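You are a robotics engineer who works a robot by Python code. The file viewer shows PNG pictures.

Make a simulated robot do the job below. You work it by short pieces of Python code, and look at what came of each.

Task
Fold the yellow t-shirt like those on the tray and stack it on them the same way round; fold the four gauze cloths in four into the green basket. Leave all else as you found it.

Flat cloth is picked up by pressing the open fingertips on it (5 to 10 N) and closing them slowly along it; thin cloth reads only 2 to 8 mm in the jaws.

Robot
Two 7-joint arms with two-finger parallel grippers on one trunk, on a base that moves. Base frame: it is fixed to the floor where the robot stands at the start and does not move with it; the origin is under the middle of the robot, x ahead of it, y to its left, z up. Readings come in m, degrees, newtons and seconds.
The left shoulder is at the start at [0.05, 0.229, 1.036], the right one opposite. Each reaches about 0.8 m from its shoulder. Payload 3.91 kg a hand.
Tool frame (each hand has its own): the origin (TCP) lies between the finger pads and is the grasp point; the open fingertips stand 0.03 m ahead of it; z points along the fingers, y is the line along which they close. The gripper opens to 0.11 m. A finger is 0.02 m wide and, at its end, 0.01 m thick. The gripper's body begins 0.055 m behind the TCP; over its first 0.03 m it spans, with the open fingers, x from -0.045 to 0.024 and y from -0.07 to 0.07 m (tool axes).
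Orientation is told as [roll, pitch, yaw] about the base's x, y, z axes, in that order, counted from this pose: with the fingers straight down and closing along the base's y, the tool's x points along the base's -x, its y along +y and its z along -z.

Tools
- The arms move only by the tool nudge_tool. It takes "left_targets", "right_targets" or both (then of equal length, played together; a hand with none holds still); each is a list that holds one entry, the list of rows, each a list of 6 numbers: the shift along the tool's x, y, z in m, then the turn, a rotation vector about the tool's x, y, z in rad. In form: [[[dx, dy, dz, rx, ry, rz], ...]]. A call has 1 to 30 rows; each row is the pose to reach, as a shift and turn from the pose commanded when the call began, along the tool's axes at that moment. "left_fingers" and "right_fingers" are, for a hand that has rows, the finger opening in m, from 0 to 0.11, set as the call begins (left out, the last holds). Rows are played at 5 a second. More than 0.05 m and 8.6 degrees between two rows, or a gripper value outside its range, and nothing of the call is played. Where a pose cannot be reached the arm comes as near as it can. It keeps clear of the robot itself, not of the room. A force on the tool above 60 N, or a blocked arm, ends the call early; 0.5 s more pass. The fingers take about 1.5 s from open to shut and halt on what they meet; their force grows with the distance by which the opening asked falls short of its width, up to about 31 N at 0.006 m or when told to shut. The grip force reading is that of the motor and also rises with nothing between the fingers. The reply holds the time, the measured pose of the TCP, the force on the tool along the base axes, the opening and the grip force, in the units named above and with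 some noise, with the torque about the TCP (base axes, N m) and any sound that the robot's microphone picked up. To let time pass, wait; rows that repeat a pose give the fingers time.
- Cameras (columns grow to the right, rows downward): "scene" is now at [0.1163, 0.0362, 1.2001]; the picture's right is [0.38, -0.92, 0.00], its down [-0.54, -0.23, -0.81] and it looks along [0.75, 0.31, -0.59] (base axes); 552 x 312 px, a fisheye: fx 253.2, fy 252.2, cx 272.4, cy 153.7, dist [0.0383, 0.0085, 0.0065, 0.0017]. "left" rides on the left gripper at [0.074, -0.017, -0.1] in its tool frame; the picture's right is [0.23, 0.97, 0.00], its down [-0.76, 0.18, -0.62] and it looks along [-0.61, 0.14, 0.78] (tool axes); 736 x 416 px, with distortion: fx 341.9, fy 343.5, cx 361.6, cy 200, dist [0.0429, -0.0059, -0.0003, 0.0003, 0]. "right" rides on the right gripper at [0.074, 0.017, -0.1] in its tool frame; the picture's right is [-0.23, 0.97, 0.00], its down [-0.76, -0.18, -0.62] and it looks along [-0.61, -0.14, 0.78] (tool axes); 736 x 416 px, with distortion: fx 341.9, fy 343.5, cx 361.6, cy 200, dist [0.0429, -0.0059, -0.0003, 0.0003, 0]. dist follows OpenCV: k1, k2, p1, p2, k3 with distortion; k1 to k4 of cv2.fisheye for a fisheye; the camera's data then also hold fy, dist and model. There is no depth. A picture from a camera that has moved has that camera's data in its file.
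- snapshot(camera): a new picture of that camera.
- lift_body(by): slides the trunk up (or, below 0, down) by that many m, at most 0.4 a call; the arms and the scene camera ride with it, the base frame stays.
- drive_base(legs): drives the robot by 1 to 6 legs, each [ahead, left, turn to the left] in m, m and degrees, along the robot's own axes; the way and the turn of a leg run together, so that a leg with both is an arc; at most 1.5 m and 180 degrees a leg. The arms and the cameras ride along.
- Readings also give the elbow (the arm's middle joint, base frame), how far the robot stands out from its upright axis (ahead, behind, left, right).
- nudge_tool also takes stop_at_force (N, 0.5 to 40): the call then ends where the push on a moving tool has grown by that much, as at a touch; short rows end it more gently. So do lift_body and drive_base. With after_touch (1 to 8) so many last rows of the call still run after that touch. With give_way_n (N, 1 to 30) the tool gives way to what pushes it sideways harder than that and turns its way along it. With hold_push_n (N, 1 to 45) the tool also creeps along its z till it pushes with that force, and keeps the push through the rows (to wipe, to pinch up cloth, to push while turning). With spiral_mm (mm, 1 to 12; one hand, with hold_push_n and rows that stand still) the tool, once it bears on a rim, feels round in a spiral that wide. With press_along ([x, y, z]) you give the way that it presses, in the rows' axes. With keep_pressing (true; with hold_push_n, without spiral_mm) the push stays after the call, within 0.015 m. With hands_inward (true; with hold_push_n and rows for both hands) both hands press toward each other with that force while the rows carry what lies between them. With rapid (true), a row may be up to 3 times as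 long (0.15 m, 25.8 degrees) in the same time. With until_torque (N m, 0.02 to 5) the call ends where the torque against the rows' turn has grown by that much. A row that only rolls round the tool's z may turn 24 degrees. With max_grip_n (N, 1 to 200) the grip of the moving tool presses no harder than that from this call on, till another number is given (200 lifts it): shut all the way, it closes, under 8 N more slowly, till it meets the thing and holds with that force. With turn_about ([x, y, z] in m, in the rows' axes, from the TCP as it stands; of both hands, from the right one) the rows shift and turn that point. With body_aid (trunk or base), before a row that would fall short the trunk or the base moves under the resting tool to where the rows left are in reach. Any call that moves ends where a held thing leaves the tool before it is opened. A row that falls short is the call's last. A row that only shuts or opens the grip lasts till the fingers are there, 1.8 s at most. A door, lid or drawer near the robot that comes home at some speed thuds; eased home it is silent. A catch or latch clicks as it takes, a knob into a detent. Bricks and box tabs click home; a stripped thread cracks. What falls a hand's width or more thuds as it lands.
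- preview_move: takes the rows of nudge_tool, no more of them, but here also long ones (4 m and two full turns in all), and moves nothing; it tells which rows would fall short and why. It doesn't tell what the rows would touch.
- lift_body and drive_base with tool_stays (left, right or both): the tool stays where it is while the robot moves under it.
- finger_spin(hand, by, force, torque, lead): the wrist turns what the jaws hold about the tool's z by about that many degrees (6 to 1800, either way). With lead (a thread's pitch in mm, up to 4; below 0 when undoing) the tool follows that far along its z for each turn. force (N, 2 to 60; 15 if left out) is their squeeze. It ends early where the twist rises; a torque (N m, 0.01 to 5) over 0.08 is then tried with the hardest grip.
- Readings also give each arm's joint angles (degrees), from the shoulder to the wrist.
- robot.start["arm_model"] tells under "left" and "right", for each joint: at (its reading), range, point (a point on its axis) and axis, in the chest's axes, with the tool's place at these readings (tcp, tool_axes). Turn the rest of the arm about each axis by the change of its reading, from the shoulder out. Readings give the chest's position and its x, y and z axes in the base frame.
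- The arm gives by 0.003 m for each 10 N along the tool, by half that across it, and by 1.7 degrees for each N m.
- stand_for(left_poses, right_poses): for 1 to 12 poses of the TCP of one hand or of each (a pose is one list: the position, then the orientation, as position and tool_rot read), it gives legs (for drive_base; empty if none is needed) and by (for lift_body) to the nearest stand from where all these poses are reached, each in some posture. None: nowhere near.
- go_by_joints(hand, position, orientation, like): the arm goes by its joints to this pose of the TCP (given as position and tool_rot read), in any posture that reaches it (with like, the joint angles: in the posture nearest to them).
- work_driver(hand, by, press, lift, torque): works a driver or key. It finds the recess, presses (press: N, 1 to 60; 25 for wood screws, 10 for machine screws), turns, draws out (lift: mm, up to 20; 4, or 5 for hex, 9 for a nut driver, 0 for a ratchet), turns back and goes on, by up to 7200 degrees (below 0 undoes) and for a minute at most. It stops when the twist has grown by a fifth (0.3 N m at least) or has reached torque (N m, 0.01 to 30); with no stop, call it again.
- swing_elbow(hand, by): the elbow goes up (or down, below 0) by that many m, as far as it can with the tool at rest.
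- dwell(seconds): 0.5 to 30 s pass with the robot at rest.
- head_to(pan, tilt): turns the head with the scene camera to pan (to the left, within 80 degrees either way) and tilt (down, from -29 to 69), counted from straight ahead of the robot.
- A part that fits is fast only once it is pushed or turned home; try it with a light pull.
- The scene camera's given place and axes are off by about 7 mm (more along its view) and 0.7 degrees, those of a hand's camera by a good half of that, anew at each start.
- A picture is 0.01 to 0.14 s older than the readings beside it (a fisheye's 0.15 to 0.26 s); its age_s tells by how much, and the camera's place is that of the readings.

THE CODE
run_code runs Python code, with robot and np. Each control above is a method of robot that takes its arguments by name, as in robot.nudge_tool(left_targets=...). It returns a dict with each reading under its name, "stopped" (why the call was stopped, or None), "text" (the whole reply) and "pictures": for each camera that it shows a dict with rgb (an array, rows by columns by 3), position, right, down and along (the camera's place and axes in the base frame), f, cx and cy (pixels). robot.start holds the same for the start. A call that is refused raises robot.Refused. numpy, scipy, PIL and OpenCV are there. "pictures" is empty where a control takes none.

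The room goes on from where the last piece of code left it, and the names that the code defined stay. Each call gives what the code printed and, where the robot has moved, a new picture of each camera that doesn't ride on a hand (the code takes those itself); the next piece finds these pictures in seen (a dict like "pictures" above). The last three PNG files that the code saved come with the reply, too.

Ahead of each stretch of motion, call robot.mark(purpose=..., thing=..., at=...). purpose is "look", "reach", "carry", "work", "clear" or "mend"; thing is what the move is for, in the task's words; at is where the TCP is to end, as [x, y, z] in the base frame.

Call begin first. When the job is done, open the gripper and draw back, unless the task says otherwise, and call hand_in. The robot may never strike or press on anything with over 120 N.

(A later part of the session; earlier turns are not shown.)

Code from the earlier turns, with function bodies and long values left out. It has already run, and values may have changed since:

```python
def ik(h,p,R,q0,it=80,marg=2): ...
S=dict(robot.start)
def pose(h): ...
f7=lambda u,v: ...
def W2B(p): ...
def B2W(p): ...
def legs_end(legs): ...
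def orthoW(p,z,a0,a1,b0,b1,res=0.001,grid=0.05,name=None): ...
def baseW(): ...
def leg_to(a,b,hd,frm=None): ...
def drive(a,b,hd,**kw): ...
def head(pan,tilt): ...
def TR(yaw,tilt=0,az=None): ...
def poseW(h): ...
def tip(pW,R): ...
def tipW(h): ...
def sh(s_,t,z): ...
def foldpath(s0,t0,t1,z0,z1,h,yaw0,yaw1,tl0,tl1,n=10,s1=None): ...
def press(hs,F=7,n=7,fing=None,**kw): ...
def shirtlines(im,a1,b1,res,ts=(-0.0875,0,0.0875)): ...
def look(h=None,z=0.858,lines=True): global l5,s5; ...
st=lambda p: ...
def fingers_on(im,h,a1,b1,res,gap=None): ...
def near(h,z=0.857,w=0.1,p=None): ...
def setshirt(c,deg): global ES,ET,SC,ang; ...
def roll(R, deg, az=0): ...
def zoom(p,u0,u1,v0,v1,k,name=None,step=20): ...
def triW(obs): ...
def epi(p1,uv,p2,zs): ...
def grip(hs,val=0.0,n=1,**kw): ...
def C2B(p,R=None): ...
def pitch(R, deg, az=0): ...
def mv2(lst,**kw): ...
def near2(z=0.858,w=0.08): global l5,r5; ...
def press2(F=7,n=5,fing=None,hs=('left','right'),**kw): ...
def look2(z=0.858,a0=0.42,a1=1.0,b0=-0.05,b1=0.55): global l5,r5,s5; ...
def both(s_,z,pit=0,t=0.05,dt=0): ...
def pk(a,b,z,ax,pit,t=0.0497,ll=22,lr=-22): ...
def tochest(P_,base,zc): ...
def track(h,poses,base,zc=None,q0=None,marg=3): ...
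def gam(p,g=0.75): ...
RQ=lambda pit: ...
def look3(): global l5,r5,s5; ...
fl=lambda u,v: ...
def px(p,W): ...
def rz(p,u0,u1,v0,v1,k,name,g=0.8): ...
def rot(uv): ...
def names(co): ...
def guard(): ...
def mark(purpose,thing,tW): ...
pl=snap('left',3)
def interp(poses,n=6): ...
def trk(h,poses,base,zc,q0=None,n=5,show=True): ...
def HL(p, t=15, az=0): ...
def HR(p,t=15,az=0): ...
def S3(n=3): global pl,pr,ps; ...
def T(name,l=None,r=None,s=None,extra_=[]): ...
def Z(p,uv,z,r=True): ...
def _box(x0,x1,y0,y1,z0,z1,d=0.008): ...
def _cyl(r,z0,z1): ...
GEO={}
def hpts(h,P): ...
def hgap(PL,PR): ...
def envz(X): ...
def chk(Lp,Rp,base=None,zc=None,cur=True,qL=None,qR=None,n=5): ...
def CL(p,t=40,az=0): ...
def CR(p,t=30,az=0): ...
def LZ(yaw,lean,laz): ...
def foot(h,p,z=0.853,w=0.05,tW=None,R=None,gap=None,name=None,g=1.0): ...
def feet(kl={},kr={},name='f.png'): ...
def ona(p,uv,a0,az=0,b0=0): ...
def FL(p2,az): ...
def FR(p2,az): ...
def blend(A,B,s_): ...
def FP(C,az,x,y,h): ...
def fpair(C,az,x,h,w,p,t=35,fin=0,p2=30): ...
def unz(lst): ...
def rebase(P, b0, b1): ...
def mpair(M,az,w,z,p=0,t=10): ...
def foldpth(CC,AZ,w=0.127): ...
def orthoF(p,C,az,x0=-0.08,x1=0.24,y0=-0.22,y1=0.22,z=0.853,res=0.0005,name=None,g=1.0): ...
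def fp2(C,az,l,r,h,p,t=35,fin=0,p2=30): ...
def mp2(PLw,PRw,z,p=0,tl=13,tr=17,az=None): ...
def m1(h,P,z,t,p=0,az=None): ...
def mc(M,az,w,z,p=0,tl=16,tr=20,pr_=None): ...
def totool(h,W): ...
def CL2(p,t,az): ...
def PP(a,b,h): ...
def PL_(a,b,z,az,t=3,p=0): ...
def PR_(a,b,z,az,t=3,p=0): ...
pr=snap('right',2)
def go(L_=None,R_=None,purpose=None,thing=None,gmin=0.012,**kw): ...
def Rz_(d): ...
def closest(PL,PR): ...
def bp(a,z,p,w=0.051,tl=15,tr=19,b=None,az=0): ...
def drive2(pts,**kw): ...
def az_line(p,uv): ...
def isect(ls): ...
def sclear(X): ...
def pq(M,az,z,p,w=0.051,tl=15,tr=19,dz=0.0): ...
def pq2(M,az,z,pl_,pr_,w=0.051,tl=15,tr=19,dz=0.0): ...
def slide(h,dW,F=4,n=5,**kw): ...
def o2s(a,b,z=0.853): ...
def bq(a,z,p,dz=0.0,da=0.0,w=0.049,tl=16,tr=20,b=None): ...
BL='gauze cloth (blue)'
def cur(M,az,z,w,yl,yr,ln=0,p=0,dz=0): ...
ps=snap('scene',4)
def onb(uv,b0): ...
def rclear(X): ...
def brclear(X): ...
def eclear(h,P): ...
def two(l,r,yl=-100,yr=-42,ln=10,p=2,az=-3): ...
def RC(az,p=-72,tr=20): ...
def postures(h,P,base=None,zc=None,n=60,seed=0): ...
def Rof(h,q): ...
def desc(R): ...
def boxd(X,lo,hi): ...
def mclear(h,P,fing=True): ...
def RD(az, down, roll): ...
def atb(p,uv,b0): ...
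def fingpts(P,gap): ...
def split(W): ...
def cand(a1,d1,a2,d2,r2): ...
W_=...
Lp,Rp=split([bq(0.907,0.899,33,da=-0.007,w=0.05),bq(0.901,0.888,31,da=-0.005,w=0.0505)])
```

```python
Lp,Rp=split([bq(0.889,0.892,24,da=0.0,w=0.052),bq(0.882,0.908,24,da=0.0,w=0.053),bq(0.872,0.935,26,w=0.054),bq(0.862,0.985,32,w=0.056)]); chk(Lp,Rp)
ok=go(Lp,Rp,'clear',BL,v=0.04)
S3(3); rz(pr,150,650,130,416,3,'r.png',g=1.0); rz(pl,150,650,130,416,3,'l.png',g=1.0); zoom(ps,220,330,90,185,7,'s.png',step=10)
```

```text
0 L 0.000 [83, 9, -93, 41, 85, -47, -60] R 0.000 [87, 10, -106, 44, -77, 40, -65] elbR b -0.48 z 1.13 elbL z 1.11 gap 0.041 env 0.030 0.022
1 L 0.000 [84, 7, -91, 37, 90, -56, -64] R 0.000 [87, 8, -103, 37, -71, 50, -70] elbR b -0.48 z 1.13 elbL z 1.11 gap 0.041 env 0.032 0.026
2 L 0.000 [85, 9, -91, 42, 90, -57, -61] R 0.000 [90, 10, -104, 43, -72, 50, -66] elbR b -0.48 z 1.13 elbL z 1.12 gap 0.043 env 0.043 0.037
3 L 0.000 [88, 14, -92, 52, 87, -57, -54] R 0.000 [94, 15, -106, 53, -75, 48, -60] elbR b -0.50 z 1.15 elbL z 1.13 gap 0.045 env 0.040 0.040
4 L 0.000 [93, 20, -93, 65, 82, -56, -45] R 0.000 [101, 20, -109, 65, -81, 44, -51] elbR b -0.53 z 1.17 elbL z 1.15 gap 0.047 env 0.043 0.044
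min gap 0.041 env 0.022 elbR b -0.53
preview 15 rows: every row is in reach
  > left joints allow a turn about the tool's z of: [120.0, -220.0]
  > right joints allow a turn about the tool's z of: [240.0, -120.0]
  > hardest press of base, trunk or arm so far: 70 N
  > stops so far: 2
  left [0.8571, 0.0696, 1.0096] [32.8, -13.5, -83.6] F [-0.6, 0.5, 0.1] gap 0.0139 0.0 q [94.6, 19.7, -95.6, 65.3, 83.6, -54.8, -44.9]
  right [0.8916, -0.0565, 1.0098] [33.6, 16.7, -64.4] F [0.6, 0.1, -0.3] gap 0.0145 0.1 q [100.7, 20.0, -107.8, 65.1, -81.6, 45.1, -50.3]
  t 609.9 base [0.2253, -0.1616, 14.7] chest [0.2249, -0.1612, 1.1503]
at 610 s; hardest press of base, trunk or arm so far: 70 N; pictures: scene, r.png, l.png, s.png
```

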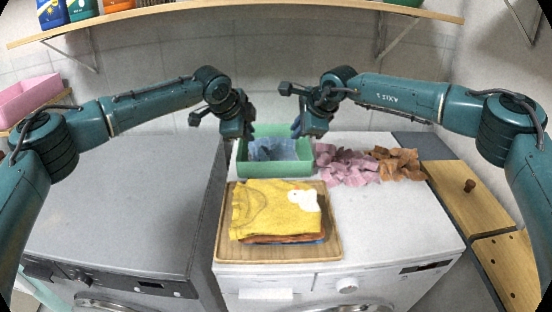

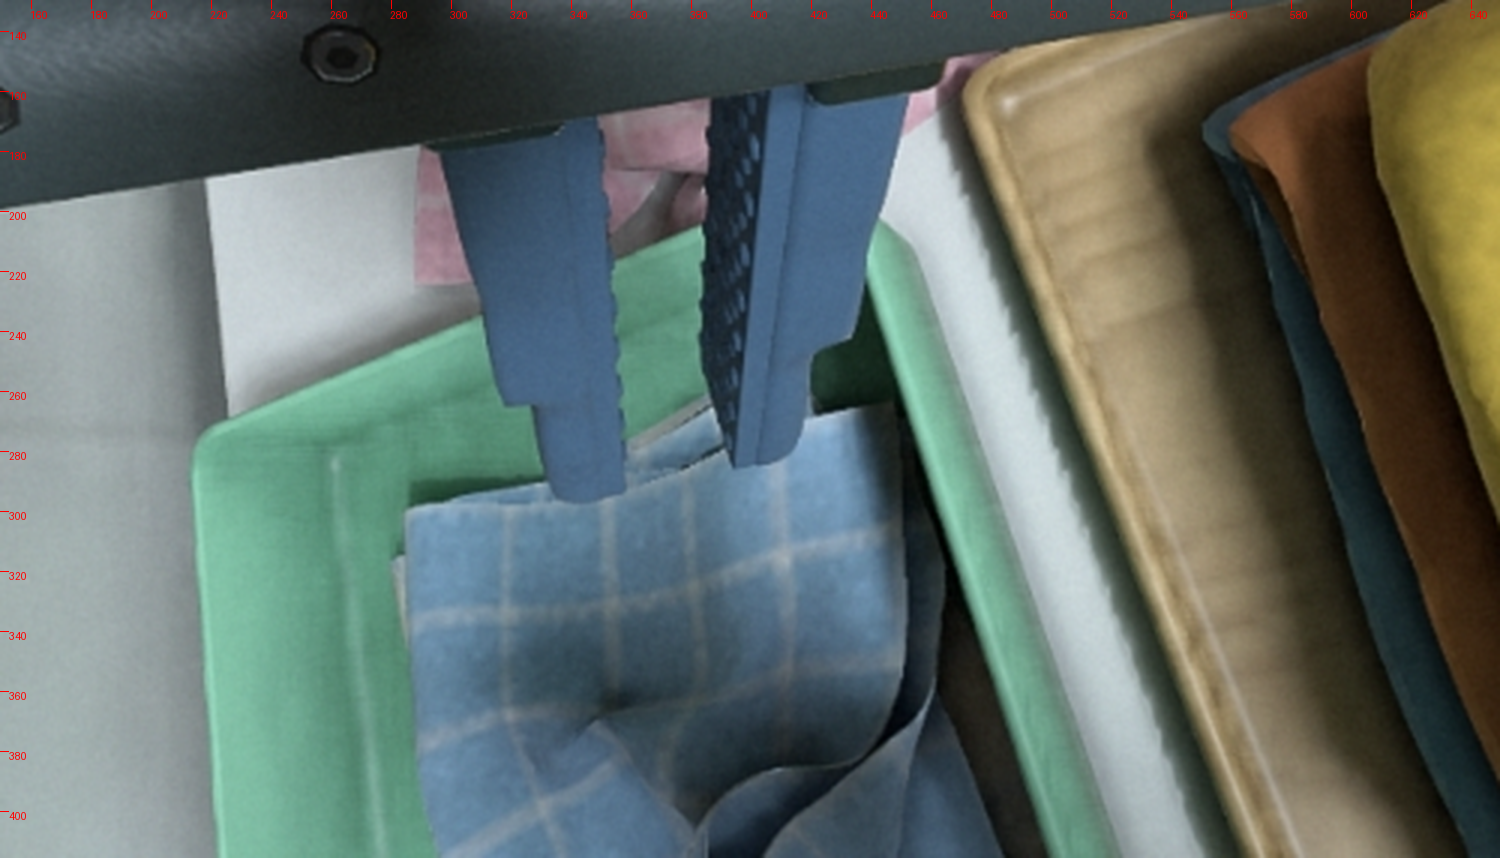

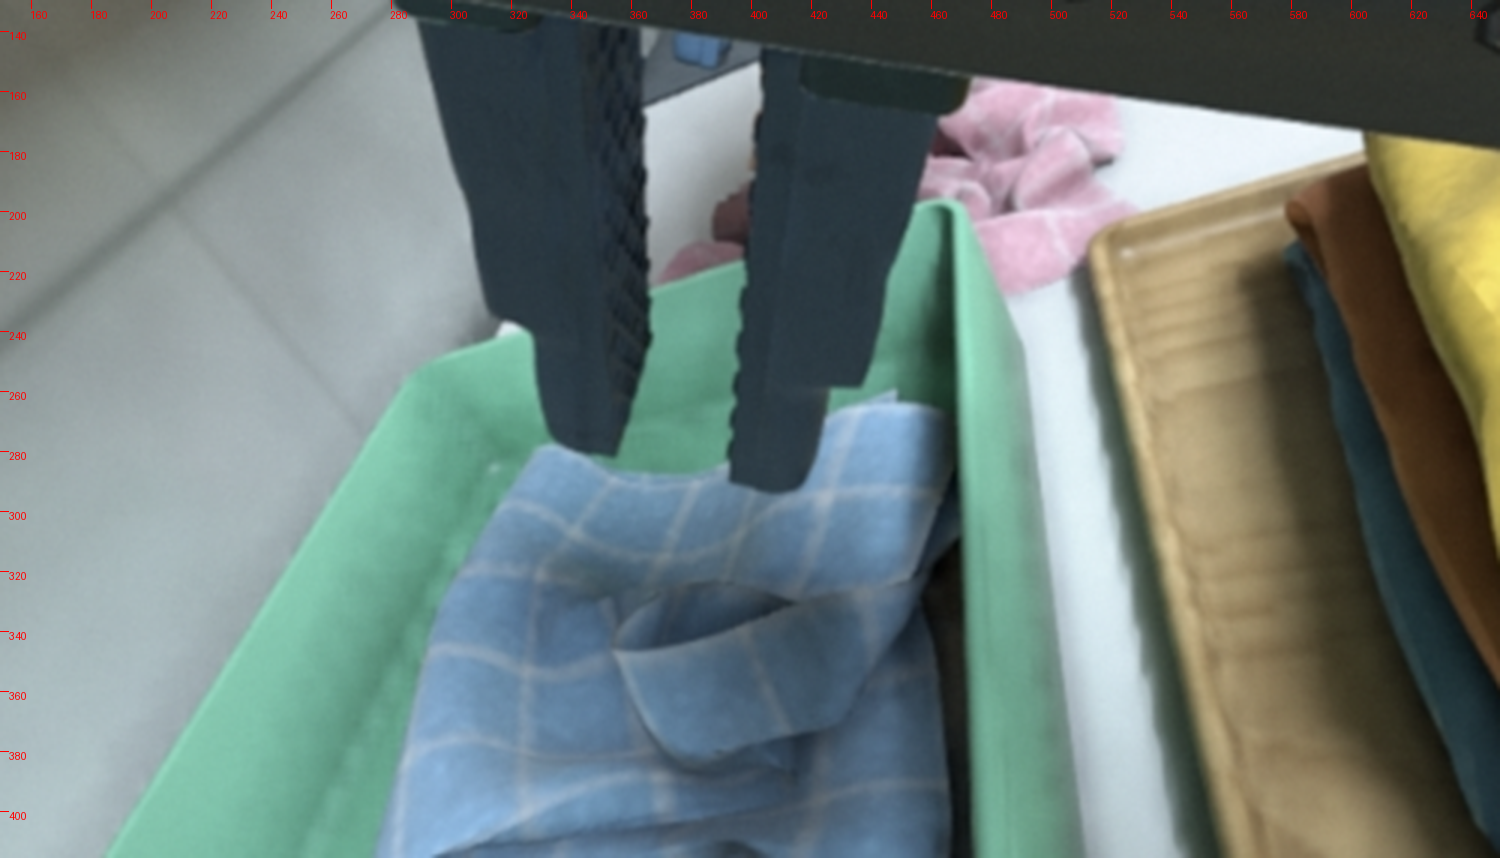

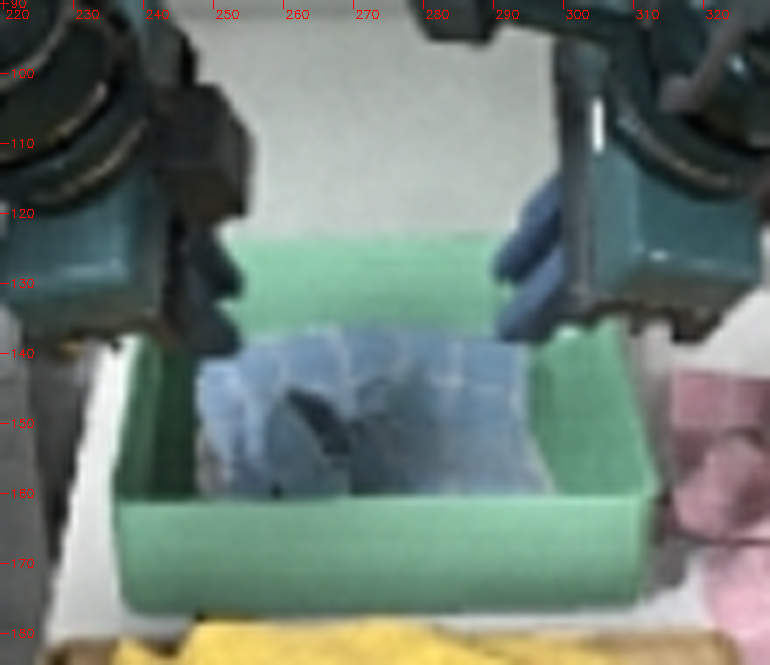

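```python
T('tip',l=(355,347),s=(261,145)); T('R fold',l=(332,278),r=(285,299)); T('R corner',l=(463,266),r=(446,264)); T('lower edge',l=(390,324),r=(403,386)); T('bump',l=(348,329),r=(349,369)); T('edge',l=(455,322),r=(458,362))
rz(pl,320,490,300,416,8,'l.png',g=1.0); zoom(ps,240,300,130,170,16,'s.png',step=5)
```

```text
tip [ 0.9225 -0.1823  0.9106] [0.0023, 0.0023]
R fold [ 0.9965 -0.2874  0.8865] [0.0005, 0.0005]
R corner [ 0.8611 -0.2797  0.8718] [0.0024, 0.0024]
lower edge [ 0.9059 -0.2088  0.8939] [0.0023, 0.0023]
bump [ 0.9545 -0.2231  0.8797] [0.0031, 0.0031]
edge [ 0.8667 -0.216   0.879 ] [0.0007, 0.0007]
at 610 s; hardest press of base, trunk or arm so far: 70 N; pictures: l.png, s.png
```

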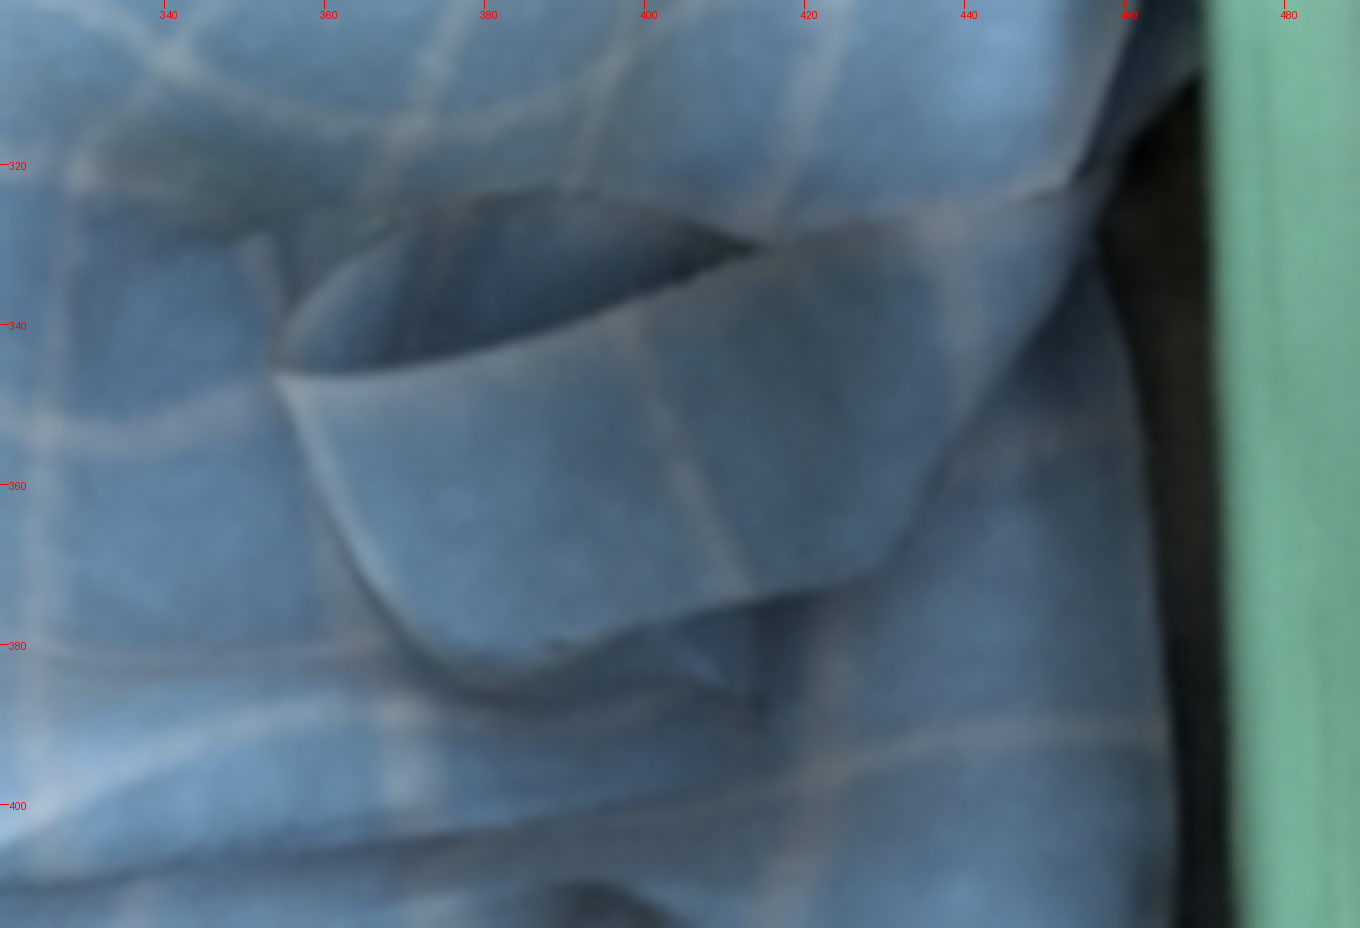

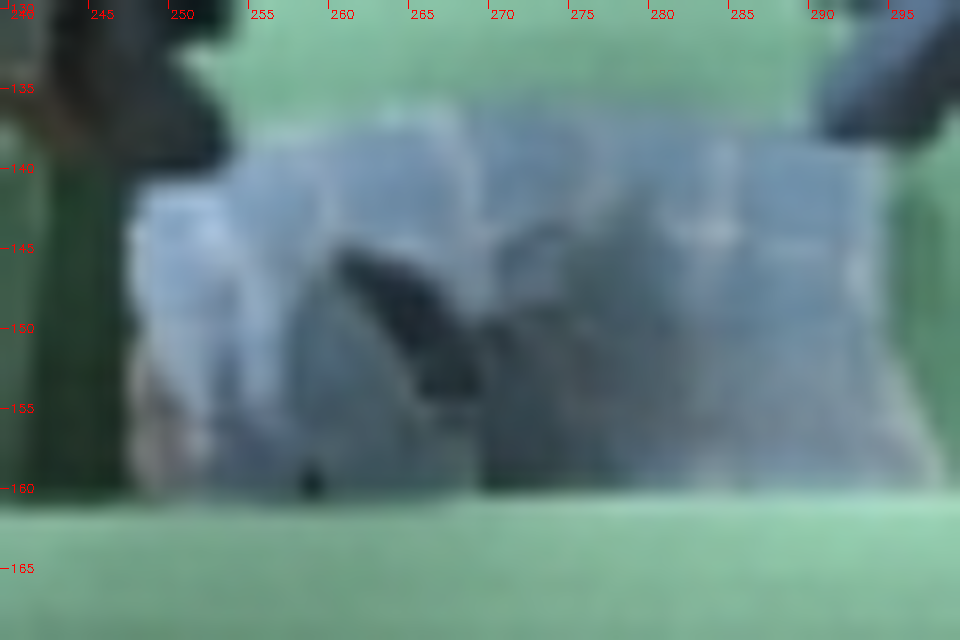

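```python
def LH(a,b,z,p,tl=14): return tip([a,b,z],pitch(TR(-90,tl),p,0))
Rh=tip([0.80,-0.40,1.0],pitch(TR(-70,-8),20,-10))
Lp=[LH(0.915,-0.175,0.965,36),LH(0.958,-0.203,0.925,40),LH(0.957,-0.205,0.894,40)]
Rp=[tip([0.83,-0.335,1.0],pitch(TR(-82,-15),27,-5)),Rh,Rh]; chk(Lp,Rp)
ok=go(Lp,Rp,'mend',BL,v=0.12,lf=0.0)
S3(2); rz(pl,250,650,170,416,3,'l.png',g=1.0); zoom(ps,220,330,90,185,7,'s.png',step=10); rz(pr,0,736,0,416,2,'r.png')
```

```text
0 L 0.000 [95, 20, -96, 65, 84, -55, -45] R 0.000 [101, 20, -108, 65, -82, 45, -50] elbR b -0.53 z 1.20 elbL z 1.17 gap 0.050 env 0.071 0.066
1 L 0.000 [91, 8, -95, 45, 83, -50, -54] R 0.000 [106, 26, -109, 71, -79, 57, -58] elbR b -0.56 z 1.20 elbL z 1.15 gap 0.058 env 0.068 0.077
2 L 0.007 [84, -12, -89, 8, 89, -42, -77] R 0.000 [109, 31, -112, 73, -78, 68, -71] elbR b -0.59 z 1.23 elbL z 1.12 gap 0.089 env 0.028 0.091
3 L 0.011 [81, -12, -88, 8, 87, -39, -76] R 0.000 [109, 31, -112, 73, -78, 68, -71] elbR b -0.59 z 1.23 elbL z 1.10 gap 0.115 env -0.003 0.091
min gap 0.056 env -0.003 elbR b -0.59
NOT MOVED
0 L 0.000 [95, 20, -96, 65, 84, -55, -45] R 0.000 [101, 20, -108, 65, -82, 45, -50] elbR b -0.53 z 1.20 elbL z 1.17 gap 0.050 env 0.071 0.066
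1 L 0.000 [91, 8, -95, 45, 83, -50, -54] R 0.000 [106, 26, -109, 71, -79, 57, -58] elbR b -0.56 z 1.20 elbL z 1.15 gap 0.058 env 0.068 0.077
2 L 0.007 [84, -12, -89, 8, 89, -42, -77] R 0.000 [109, 31, -112, 73, -78, 68, -71] elbR b -0.59 z 1.23 elbL z 1.12 gap 0.089 env 0.028 0.091
3 L 0.011 [81, -12, -88, 8, 87, -39, -76] R 0.000 [109, 31, -112, 73, -78, 68, -71] elbR b -0.59 z 1.23 elbL z 1.10 gap 0.115 env -0.003 0.091
at 610 s; hardest press of base, trunk or arm so far: 70 N; pictures: l.png, s.png, r.png
```

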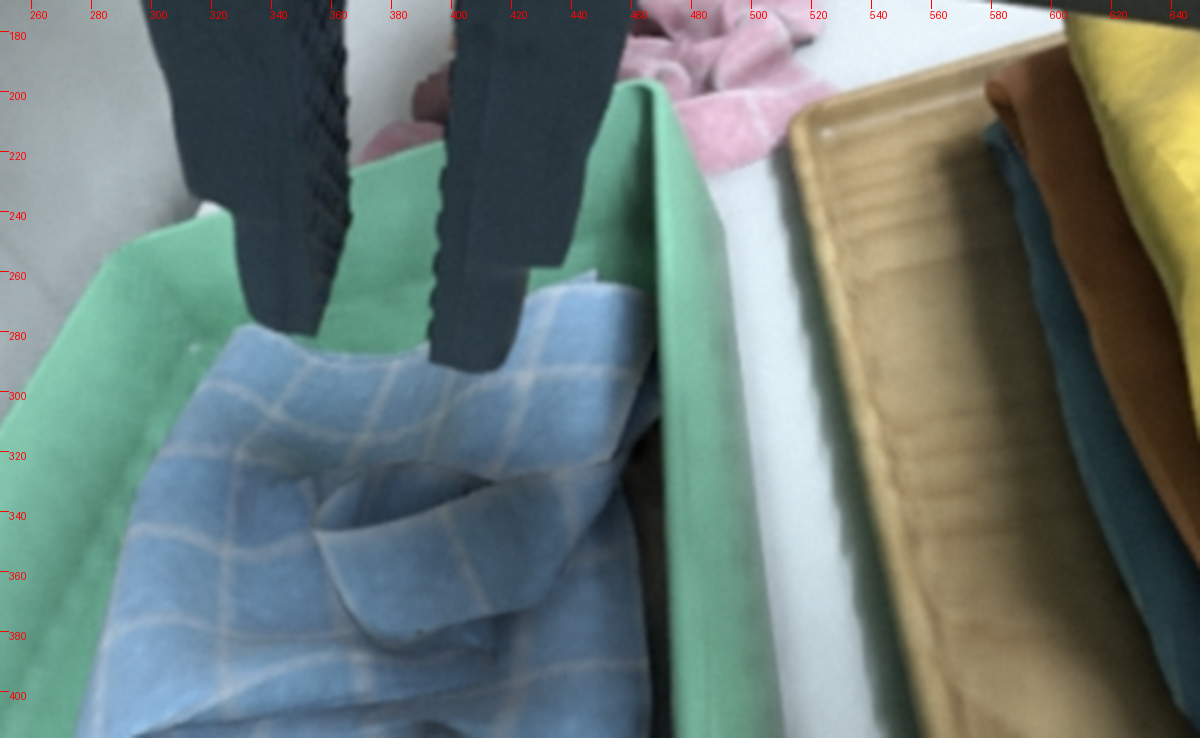

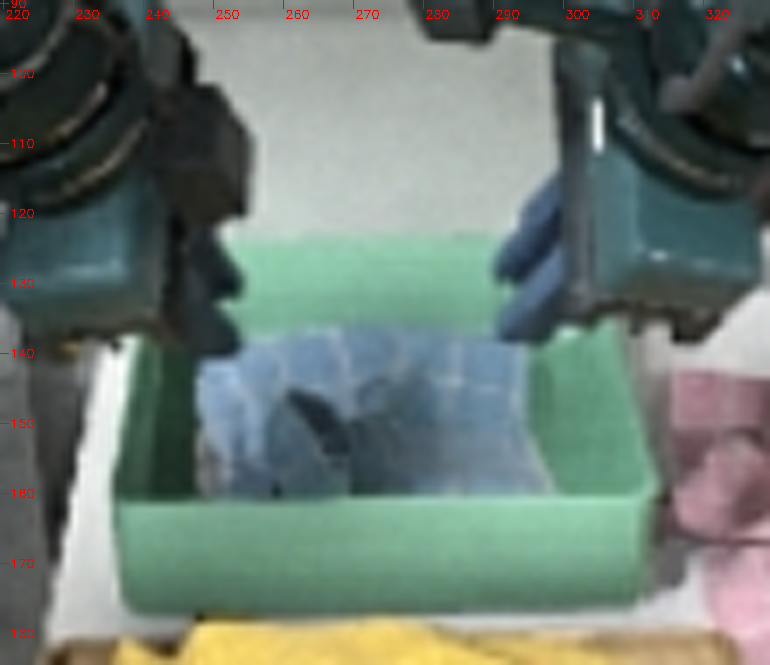

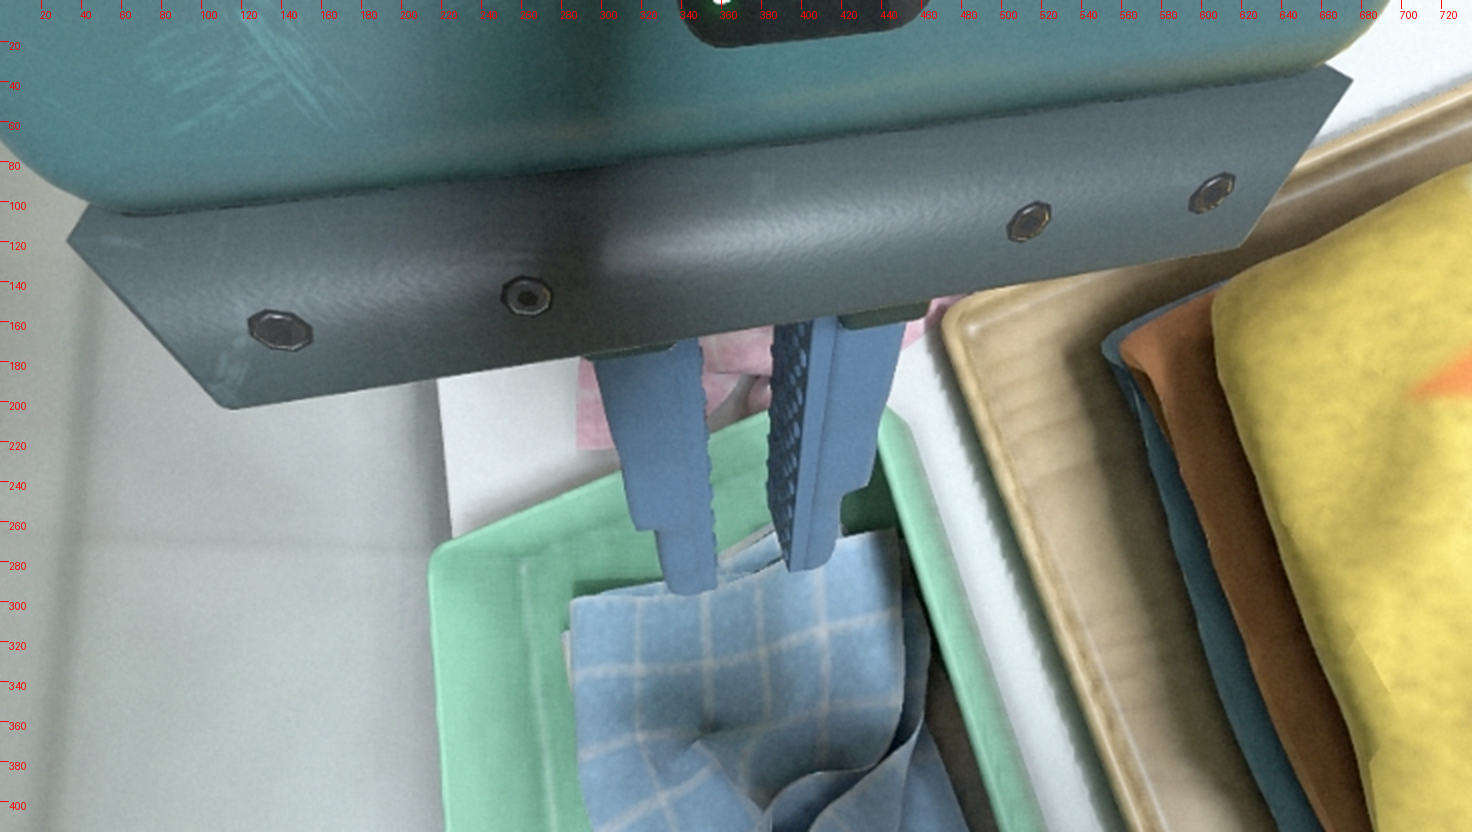

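```python
out=[]
qL=np.array(S['left_joint angles'])
for yaw in(-75,-90,-105,-120,-135,-150):
  for ln in(30,34,38,42,46):
    for laz in(-10,-20,-30,-40):
        P=tip([0.950,-0.203,0.893],LZ(yaw,ln,laz)); ev=eclear('left',P)
        if ev<0.008: continue
        p_,R_=tochest(P,baseW(),1.15); q,e=ik('left',p_,R_,qL,marg=3)
        if e<0.001: out.append((yaw,ln,laz,round(ev,3),int(q[3])))
for o_ in out: print(o_)
```

```text
at 610 s; hardest press of base, trunk or arm so far: 70 N; pictures: none, as the robot has not moved
```

```python
out=[]
for h,sg in(('left',1),('right',-1)):
  qq=np.array(S[h+'_joint angles'])
  for yaw in(-60,-90,-120,-150,-180,-200):
    for ln in(32,38,44,50,56):
      for laz in(-5,-17,-30):
        P=tip([0.948,-0.203,0.893],LZ(yaw,ln,laz*sg)); ev=eclear(h,P)
        if ev<0.004: continue
        for zc in (1.15,1.07):
            p_,R_=tochest(P,baseW(),zc); q,e=ik(h,p_,R_,qq,marg=3)
            if e<0.001: out.append((h,yaw,ln,laz*sg,zc,round(ev,3),int(q[3]))); break
for o_ in out: print(o_)
print(GEO['left'].shape, GEO['left'].min(0),GEO['left'].max(0))
```

```text
('left', -60, 44, -30, 1.07, np.float64(0.007), 23)
('left', -180, 44, -5, 1.07, np.float64(0.014), 24)
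('left', -200, 44, -17, 1.15, np.float64(0.01), 18)
('right', -150, 44, 17, 1.07, np.float64(0.004), 19)
('right', -150, 44, 30, 1.07, np.float64(0.012), 7)
('right', -180, 44, 17, 1.07, np.float64(0.01), 19)
('right', -180, 44, 30, 1.07, np.float64(0.012), 7)
(1718, 3) [-0.0478 -0.07   -0.235 ] [ 0.1    0.07  -0.055]
at 610 s; hardest press of base, trunk or arm so far: 70 N; pictures: none, as the robot has not moved
```

```python
Rs=LZ(-198,44,-17)
Lp=[tip([0.895,-0.18,0.985],LZ(-145,40,-18)),tip([0.946,-0.203,0.935],Rs),tip([0.948,-0.204,0.894],Rs)]
Rp=[tip([0.82,-0.36,1.0],pitch(TR(-80,-14),26,-5)),Rh,Rh]; chk(Lp,Rp)
ok=go(Lp,Rp,'mend',BL,v=0.12,w=45,lf=0.0)
S3(2); rz(pl,200,600,170,416,3,'l.png',g=1.0); zoom(ps,220,330,90,185,7,'s.png',step=10); rz(pr,0,736,0,416,2,'r.png')
```

```text
0 L 0.000 [95, 20, -96, 65, 84, -55, -45] R 0.000 [101, 20, -108, 65, -82, 45, -50] elbR b -0.53 z 1.20 elbL z 1.17 gap 0.050 env 0.071 0.066
1 L 0.000 [96, 12, -101, 57, 78, -50, -92] R 0.000 [107, 30, -110, 74, -79, 59, -61] elbR b -0.58 z 1.21 elbL z 1.17 gap 0.047 env 0.060 0.079
2 L 0.000 [87, -3, -101, 29, 83, -40, -159] R 0.000 [109, 31, -112, 73, -78, 68, -71] elbR b -0.59 z 1.23 elbL z 1.13 gap 0.060 env 0.053 0.091
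3 L 0.000 [82, -8, -100, 19, 85, -36, -165] R 0.000 [109, 31, -112, 73, -78, 68, -71] elbR b -0.59 z 1.23 elbL z 1.10 gap 0.102 env 0.012 0.091
min gap 0.047 env 0.012 elbR b -0.59
preview 15 rows: every row is in reach
Traceback (most recent call last):
  File "code275", line 4, in <module>
    ok=go(Lp,Rp,'mend',BL,v=0.12,w=45,lf=0.0)
  File "code150", line 16, in go
    move(L=L_,R=R_,**kw); return True
    ~~~~^^^^^^^^^^^^^^^^
  File "code5", line 60, in move
    return play(pl,lf,rf,quiet,**kw)
  File "code5", line 50, in play
    r=upd(robot.nudge_tool(**args,**kw));extra(r)
          ~~~~~~~~~~~~~~~~^^^^^^^^^^^^^
Refused: row 2 steps farther than a row can; nothing moved
at 610 s; hardest press of base, trunk or arm so far: 70 N; pictures: scene
```

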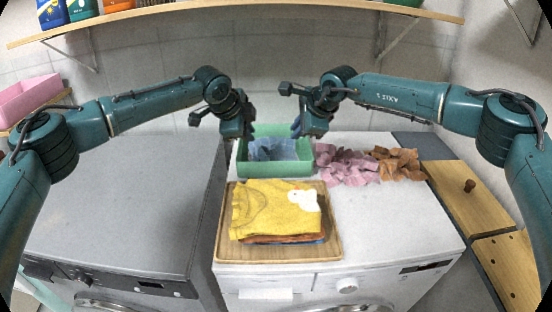

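```python
ok=go(Lp,Rp,'mend',BL,v=0.10,w=38,lf=0.0)
S3(2); rz(pl,200,600,170,416,3,'l.png',g=1.0); zoom(ps,220,330,90,185,7,'s.png',step=10); rz(pr,0,736,0,416,2,'r.png')
```

```text
min gap 0.047 env 0.012 elbR b -0.59
preview 18 rows: every row is in reach
  > left joints allow a turn about the tool's z of: [0.0, -340.0]
  > right joints allow a turn about the tool's z of: [250.0, -100.0]
  > hardest press of base, trunk or arm so far: 70 N
  > stops so far: 2
  left [0.9478, 0.0455, 0.9158] [-0.8, 44.3, 176.4] F [-0.6, 0.5, 0.4] gap 0.0 20.8 q [81.3, -7.0, -97.3, 19.3, 81.7, -36.5, -164.8]
  right [0.868, -0.1871, 1.0279] [17.3, -2.0, -54.0] F [0.4, 0.6, 0.7] gap 0.0145 0.2 q [109.0, 30.7, -111.8, 72.9, -78.2, 67.9, -71.8]
  t 613.9 base [0.2253, -0.1616, 14.7] chest [0.2254, -0.1613, 1.152]
at 614 s; hardest press of base, trunk or arm so far: 70 N; pictures: scene, l.png, s.png, r.png
```

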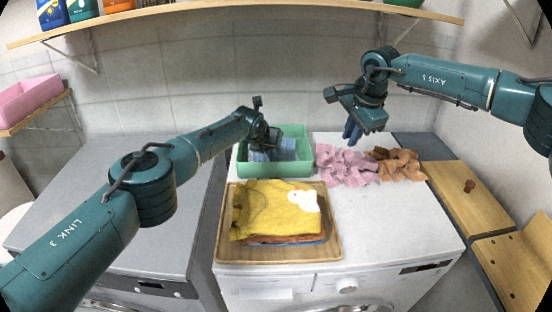

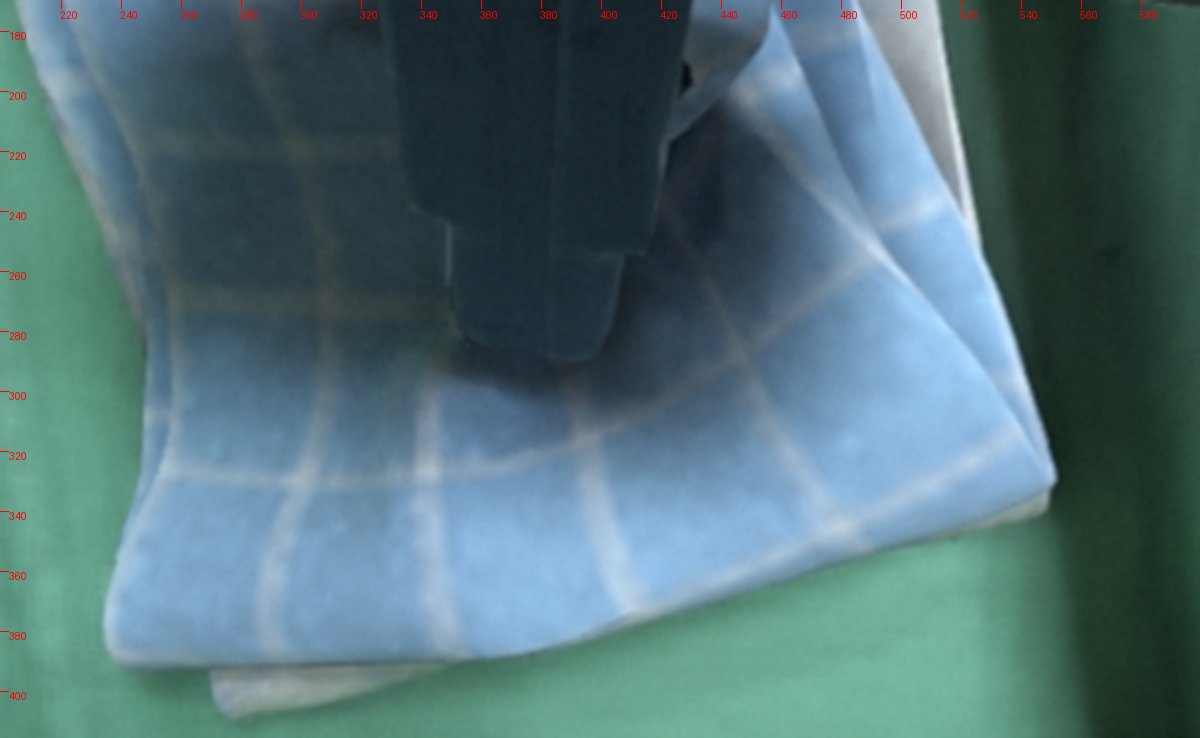

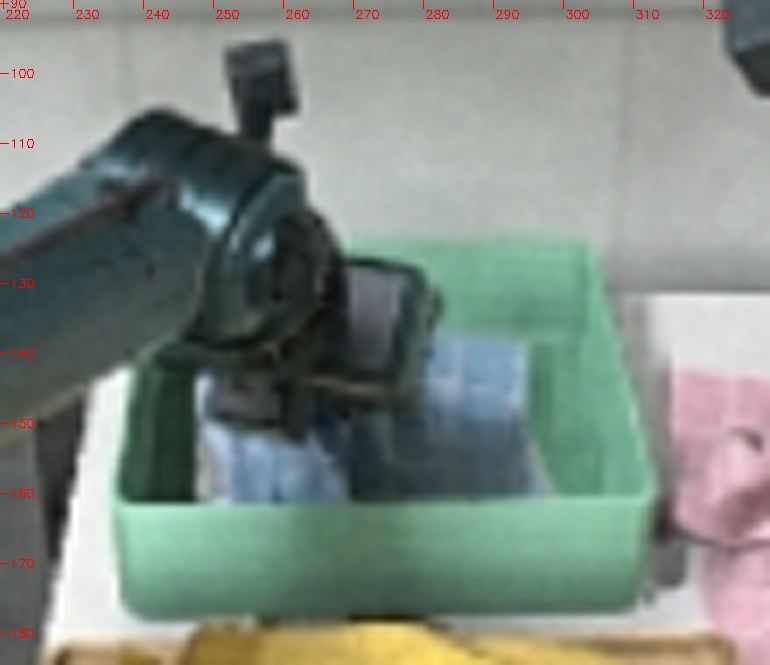

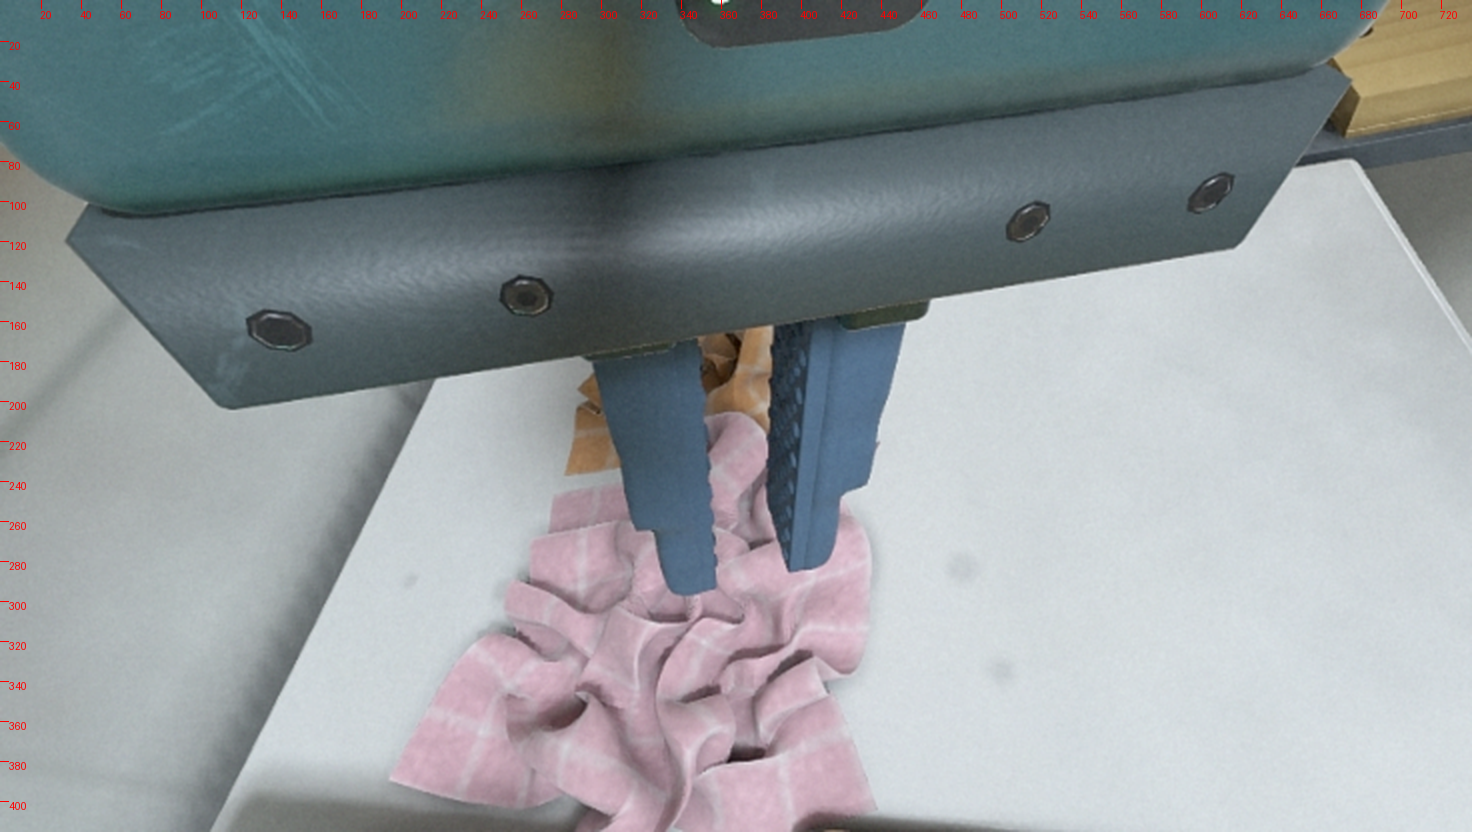

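```python
Rs2=LZ(-196,40,-17)
Lp=[tip([0.949,-0.207,0.915],Rs),tip([0.936,-0.236,0.922],LZ(-197,42,-17)),tip([0.922,-0.242,0.905],Rs2)]
ok=go(Lp,None,'mend',BL,v=0.07)
S3(3); rz(pl,250,650,130,416,3,'l.png',g=1.0); zoom(ps,235,305,125,170,14,'s.png',step=5)
```

```text
min gap 0.061 env 0.012 elbR b -0.59
preview 7 rows: every row is in reach
  > left joints allow a turn about the tool's z of: [10.0, -330.0]
  > hardest press of base, trunk or arm so far: 70 N
  > stops so far: 2
  left [0.9343, 0.0019, 0.9279] [0.6, 39.8, 179.0] F [-1.0, 0.5, 0.3] gap 0.0 21.5 q [83.7, -9.4, -97.7, 23.4, 78.6, -44.0, -155.6]
  t 615.7 base [0.2253, -0.1616, 14.7] chest [0.2254, -0.1614, 1.152]
at 616 s; hardest press of base, trunk or arm so far: 70 N; pictures: scene, l.png, s.png
```

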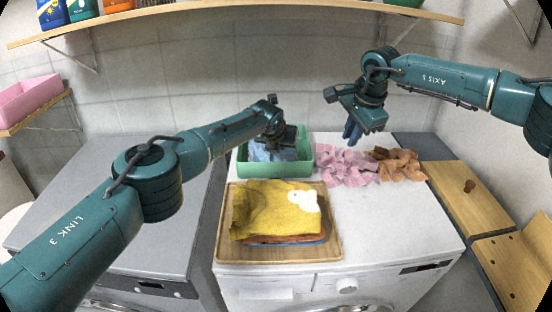

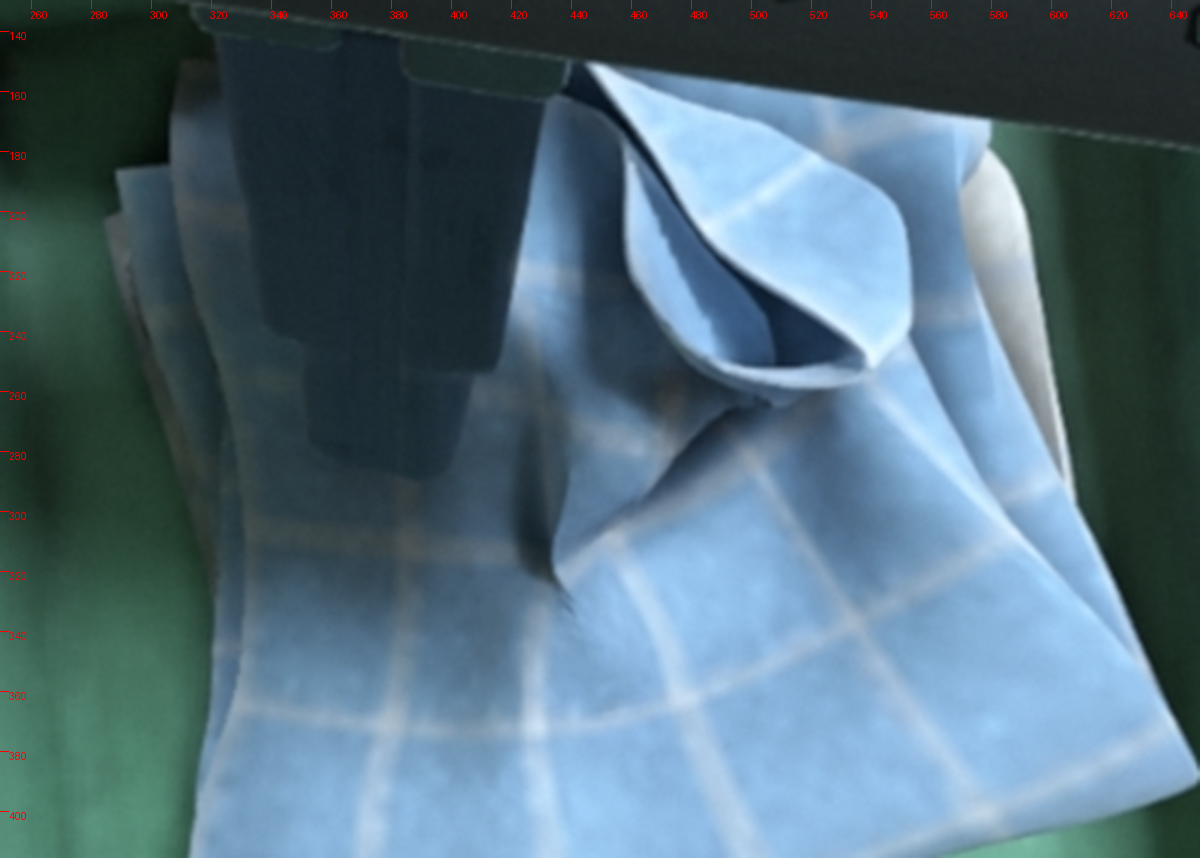

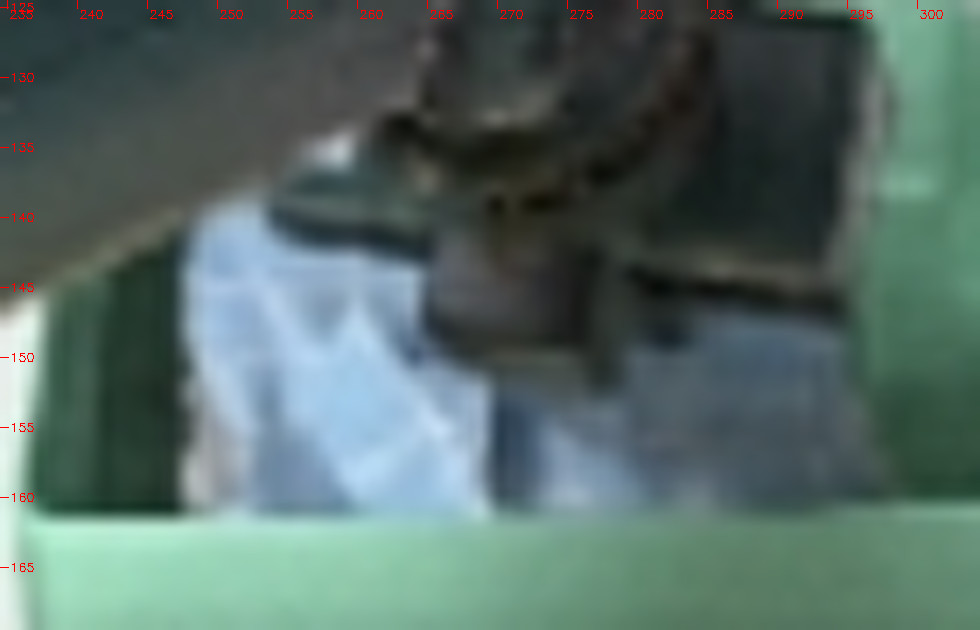

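```python
T('tip',l=(539,252),s=(260,146.5))
Lp=[tip([0.920,-0.232,0.890],LZ(-195,38,-15)),tip([0.914,-0.200,0.890],LZ(-193,36,-13)),tip([0.900,-0.172,0.891],LZ(-190,32,-10)),tip([0.888,-0.158,0.893],LZ(-188,28,-8)),tip([0.884,-0.156,0.912],LZ(-188,28,-8)),tip([0.872,-0.165,0.96],LZ(-185,28,-10))]
chk(Lp,[pose('right')]*6)
ok=go(Lp,None,'mend',BL,v=0.05,stop_at_force=None) if False else go(Lp,None,'mend',BL,v=0.05)
S3(3); rz(pl,150,600,130,416,3,'l.png',g=1.0); zoom(ps,235,305,125,170,14,'s.png',step=5)
```

```text
tip [ 0.9202 -0.1788  0.9117] [0.0018, 0.0018]
0 L 0.000 [84, -10, -98, 23, 79, -44, -156] R 0.000 [109, 31, -112, 73, -78, 68, -72] elbR b -0.59 z 1.23 elbL z 1.12 gap 0.060 env 0.030 0.091
1 L 0.000 [83, -10, -98, 21, 79, -45, -157] R 0.000 [109, 31, -112, 73, -78, 68, -72] elbR b -0.59 z 1.23 elbL z 1.11 gap 0.061 env 0.018 0.091
2 L 0.000 [84, -2, -99, 32, 77, -48, -150] R 0.000 [109, 31, -112, 73, -78, 68, -72] elbR b -0.59 z 1.23 elbL z 1.11 gap 0.071 env 0.019 0.091
3 L 0.000 [86, 3, -100, 40, 78, -53, -146] R 0.000 [109, 31, -112, 73, -78, 68, -72] elbR b -0.59 z 1.23 elbL z 1.12 gap 0.093 env 0.023 0.091
4 L 0.000 [87, 4, -100, 42, 80, -57, -145] R 0.000 [109, 31, -112, 73, -78, 68, -72] elbR b -0.59 z 1.23 elbL z 1.13 gap 0.107 env 0.043 0.091
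5 L 0.000 [89, 6, -99, 45, 80, -59, -144] R 0.000 [109, 31, -112, 73, -78, 68, -72] elbR b -0.59 z 1.23 elbL z 1.13 gap 0.113 env 0.056 0.091
6 L 0.000 [94, 9, -98, 51, 81, -63, -138] R 0.000 [109, 31, -112, 73, -78, 68, -72] elbR b -0.59 z 1.23 elbL z 1.15 gap 0.088 env 0.081 0.091
min gap 0.061 env 0.018 elbR b -0.59
preview 18 rows: every row is in reach
  > left joints allow a turn about the tool's z of: [30.0, -310.0]
  > hardest press of base, trunk or arm so far: 70 N
  > stops so far: 2
  left [0.8714, 0.0616, 0.9865] [2.9, 27.7, -169.5] F [-0.6, 0.4, 0.2] gap 0.0 20.9 q [95.9, 8.3, -102.4, 51.3, 85.7, -61.5, -138.1]
  t 619.6 base [0.2253, -0.1616, 14.7] chest [0.2253, -0.1613, 1.1501]
at 620 s; hardest press of base, trunk or arm so far: 70 N; pictures: scene, l.png, s.png
```

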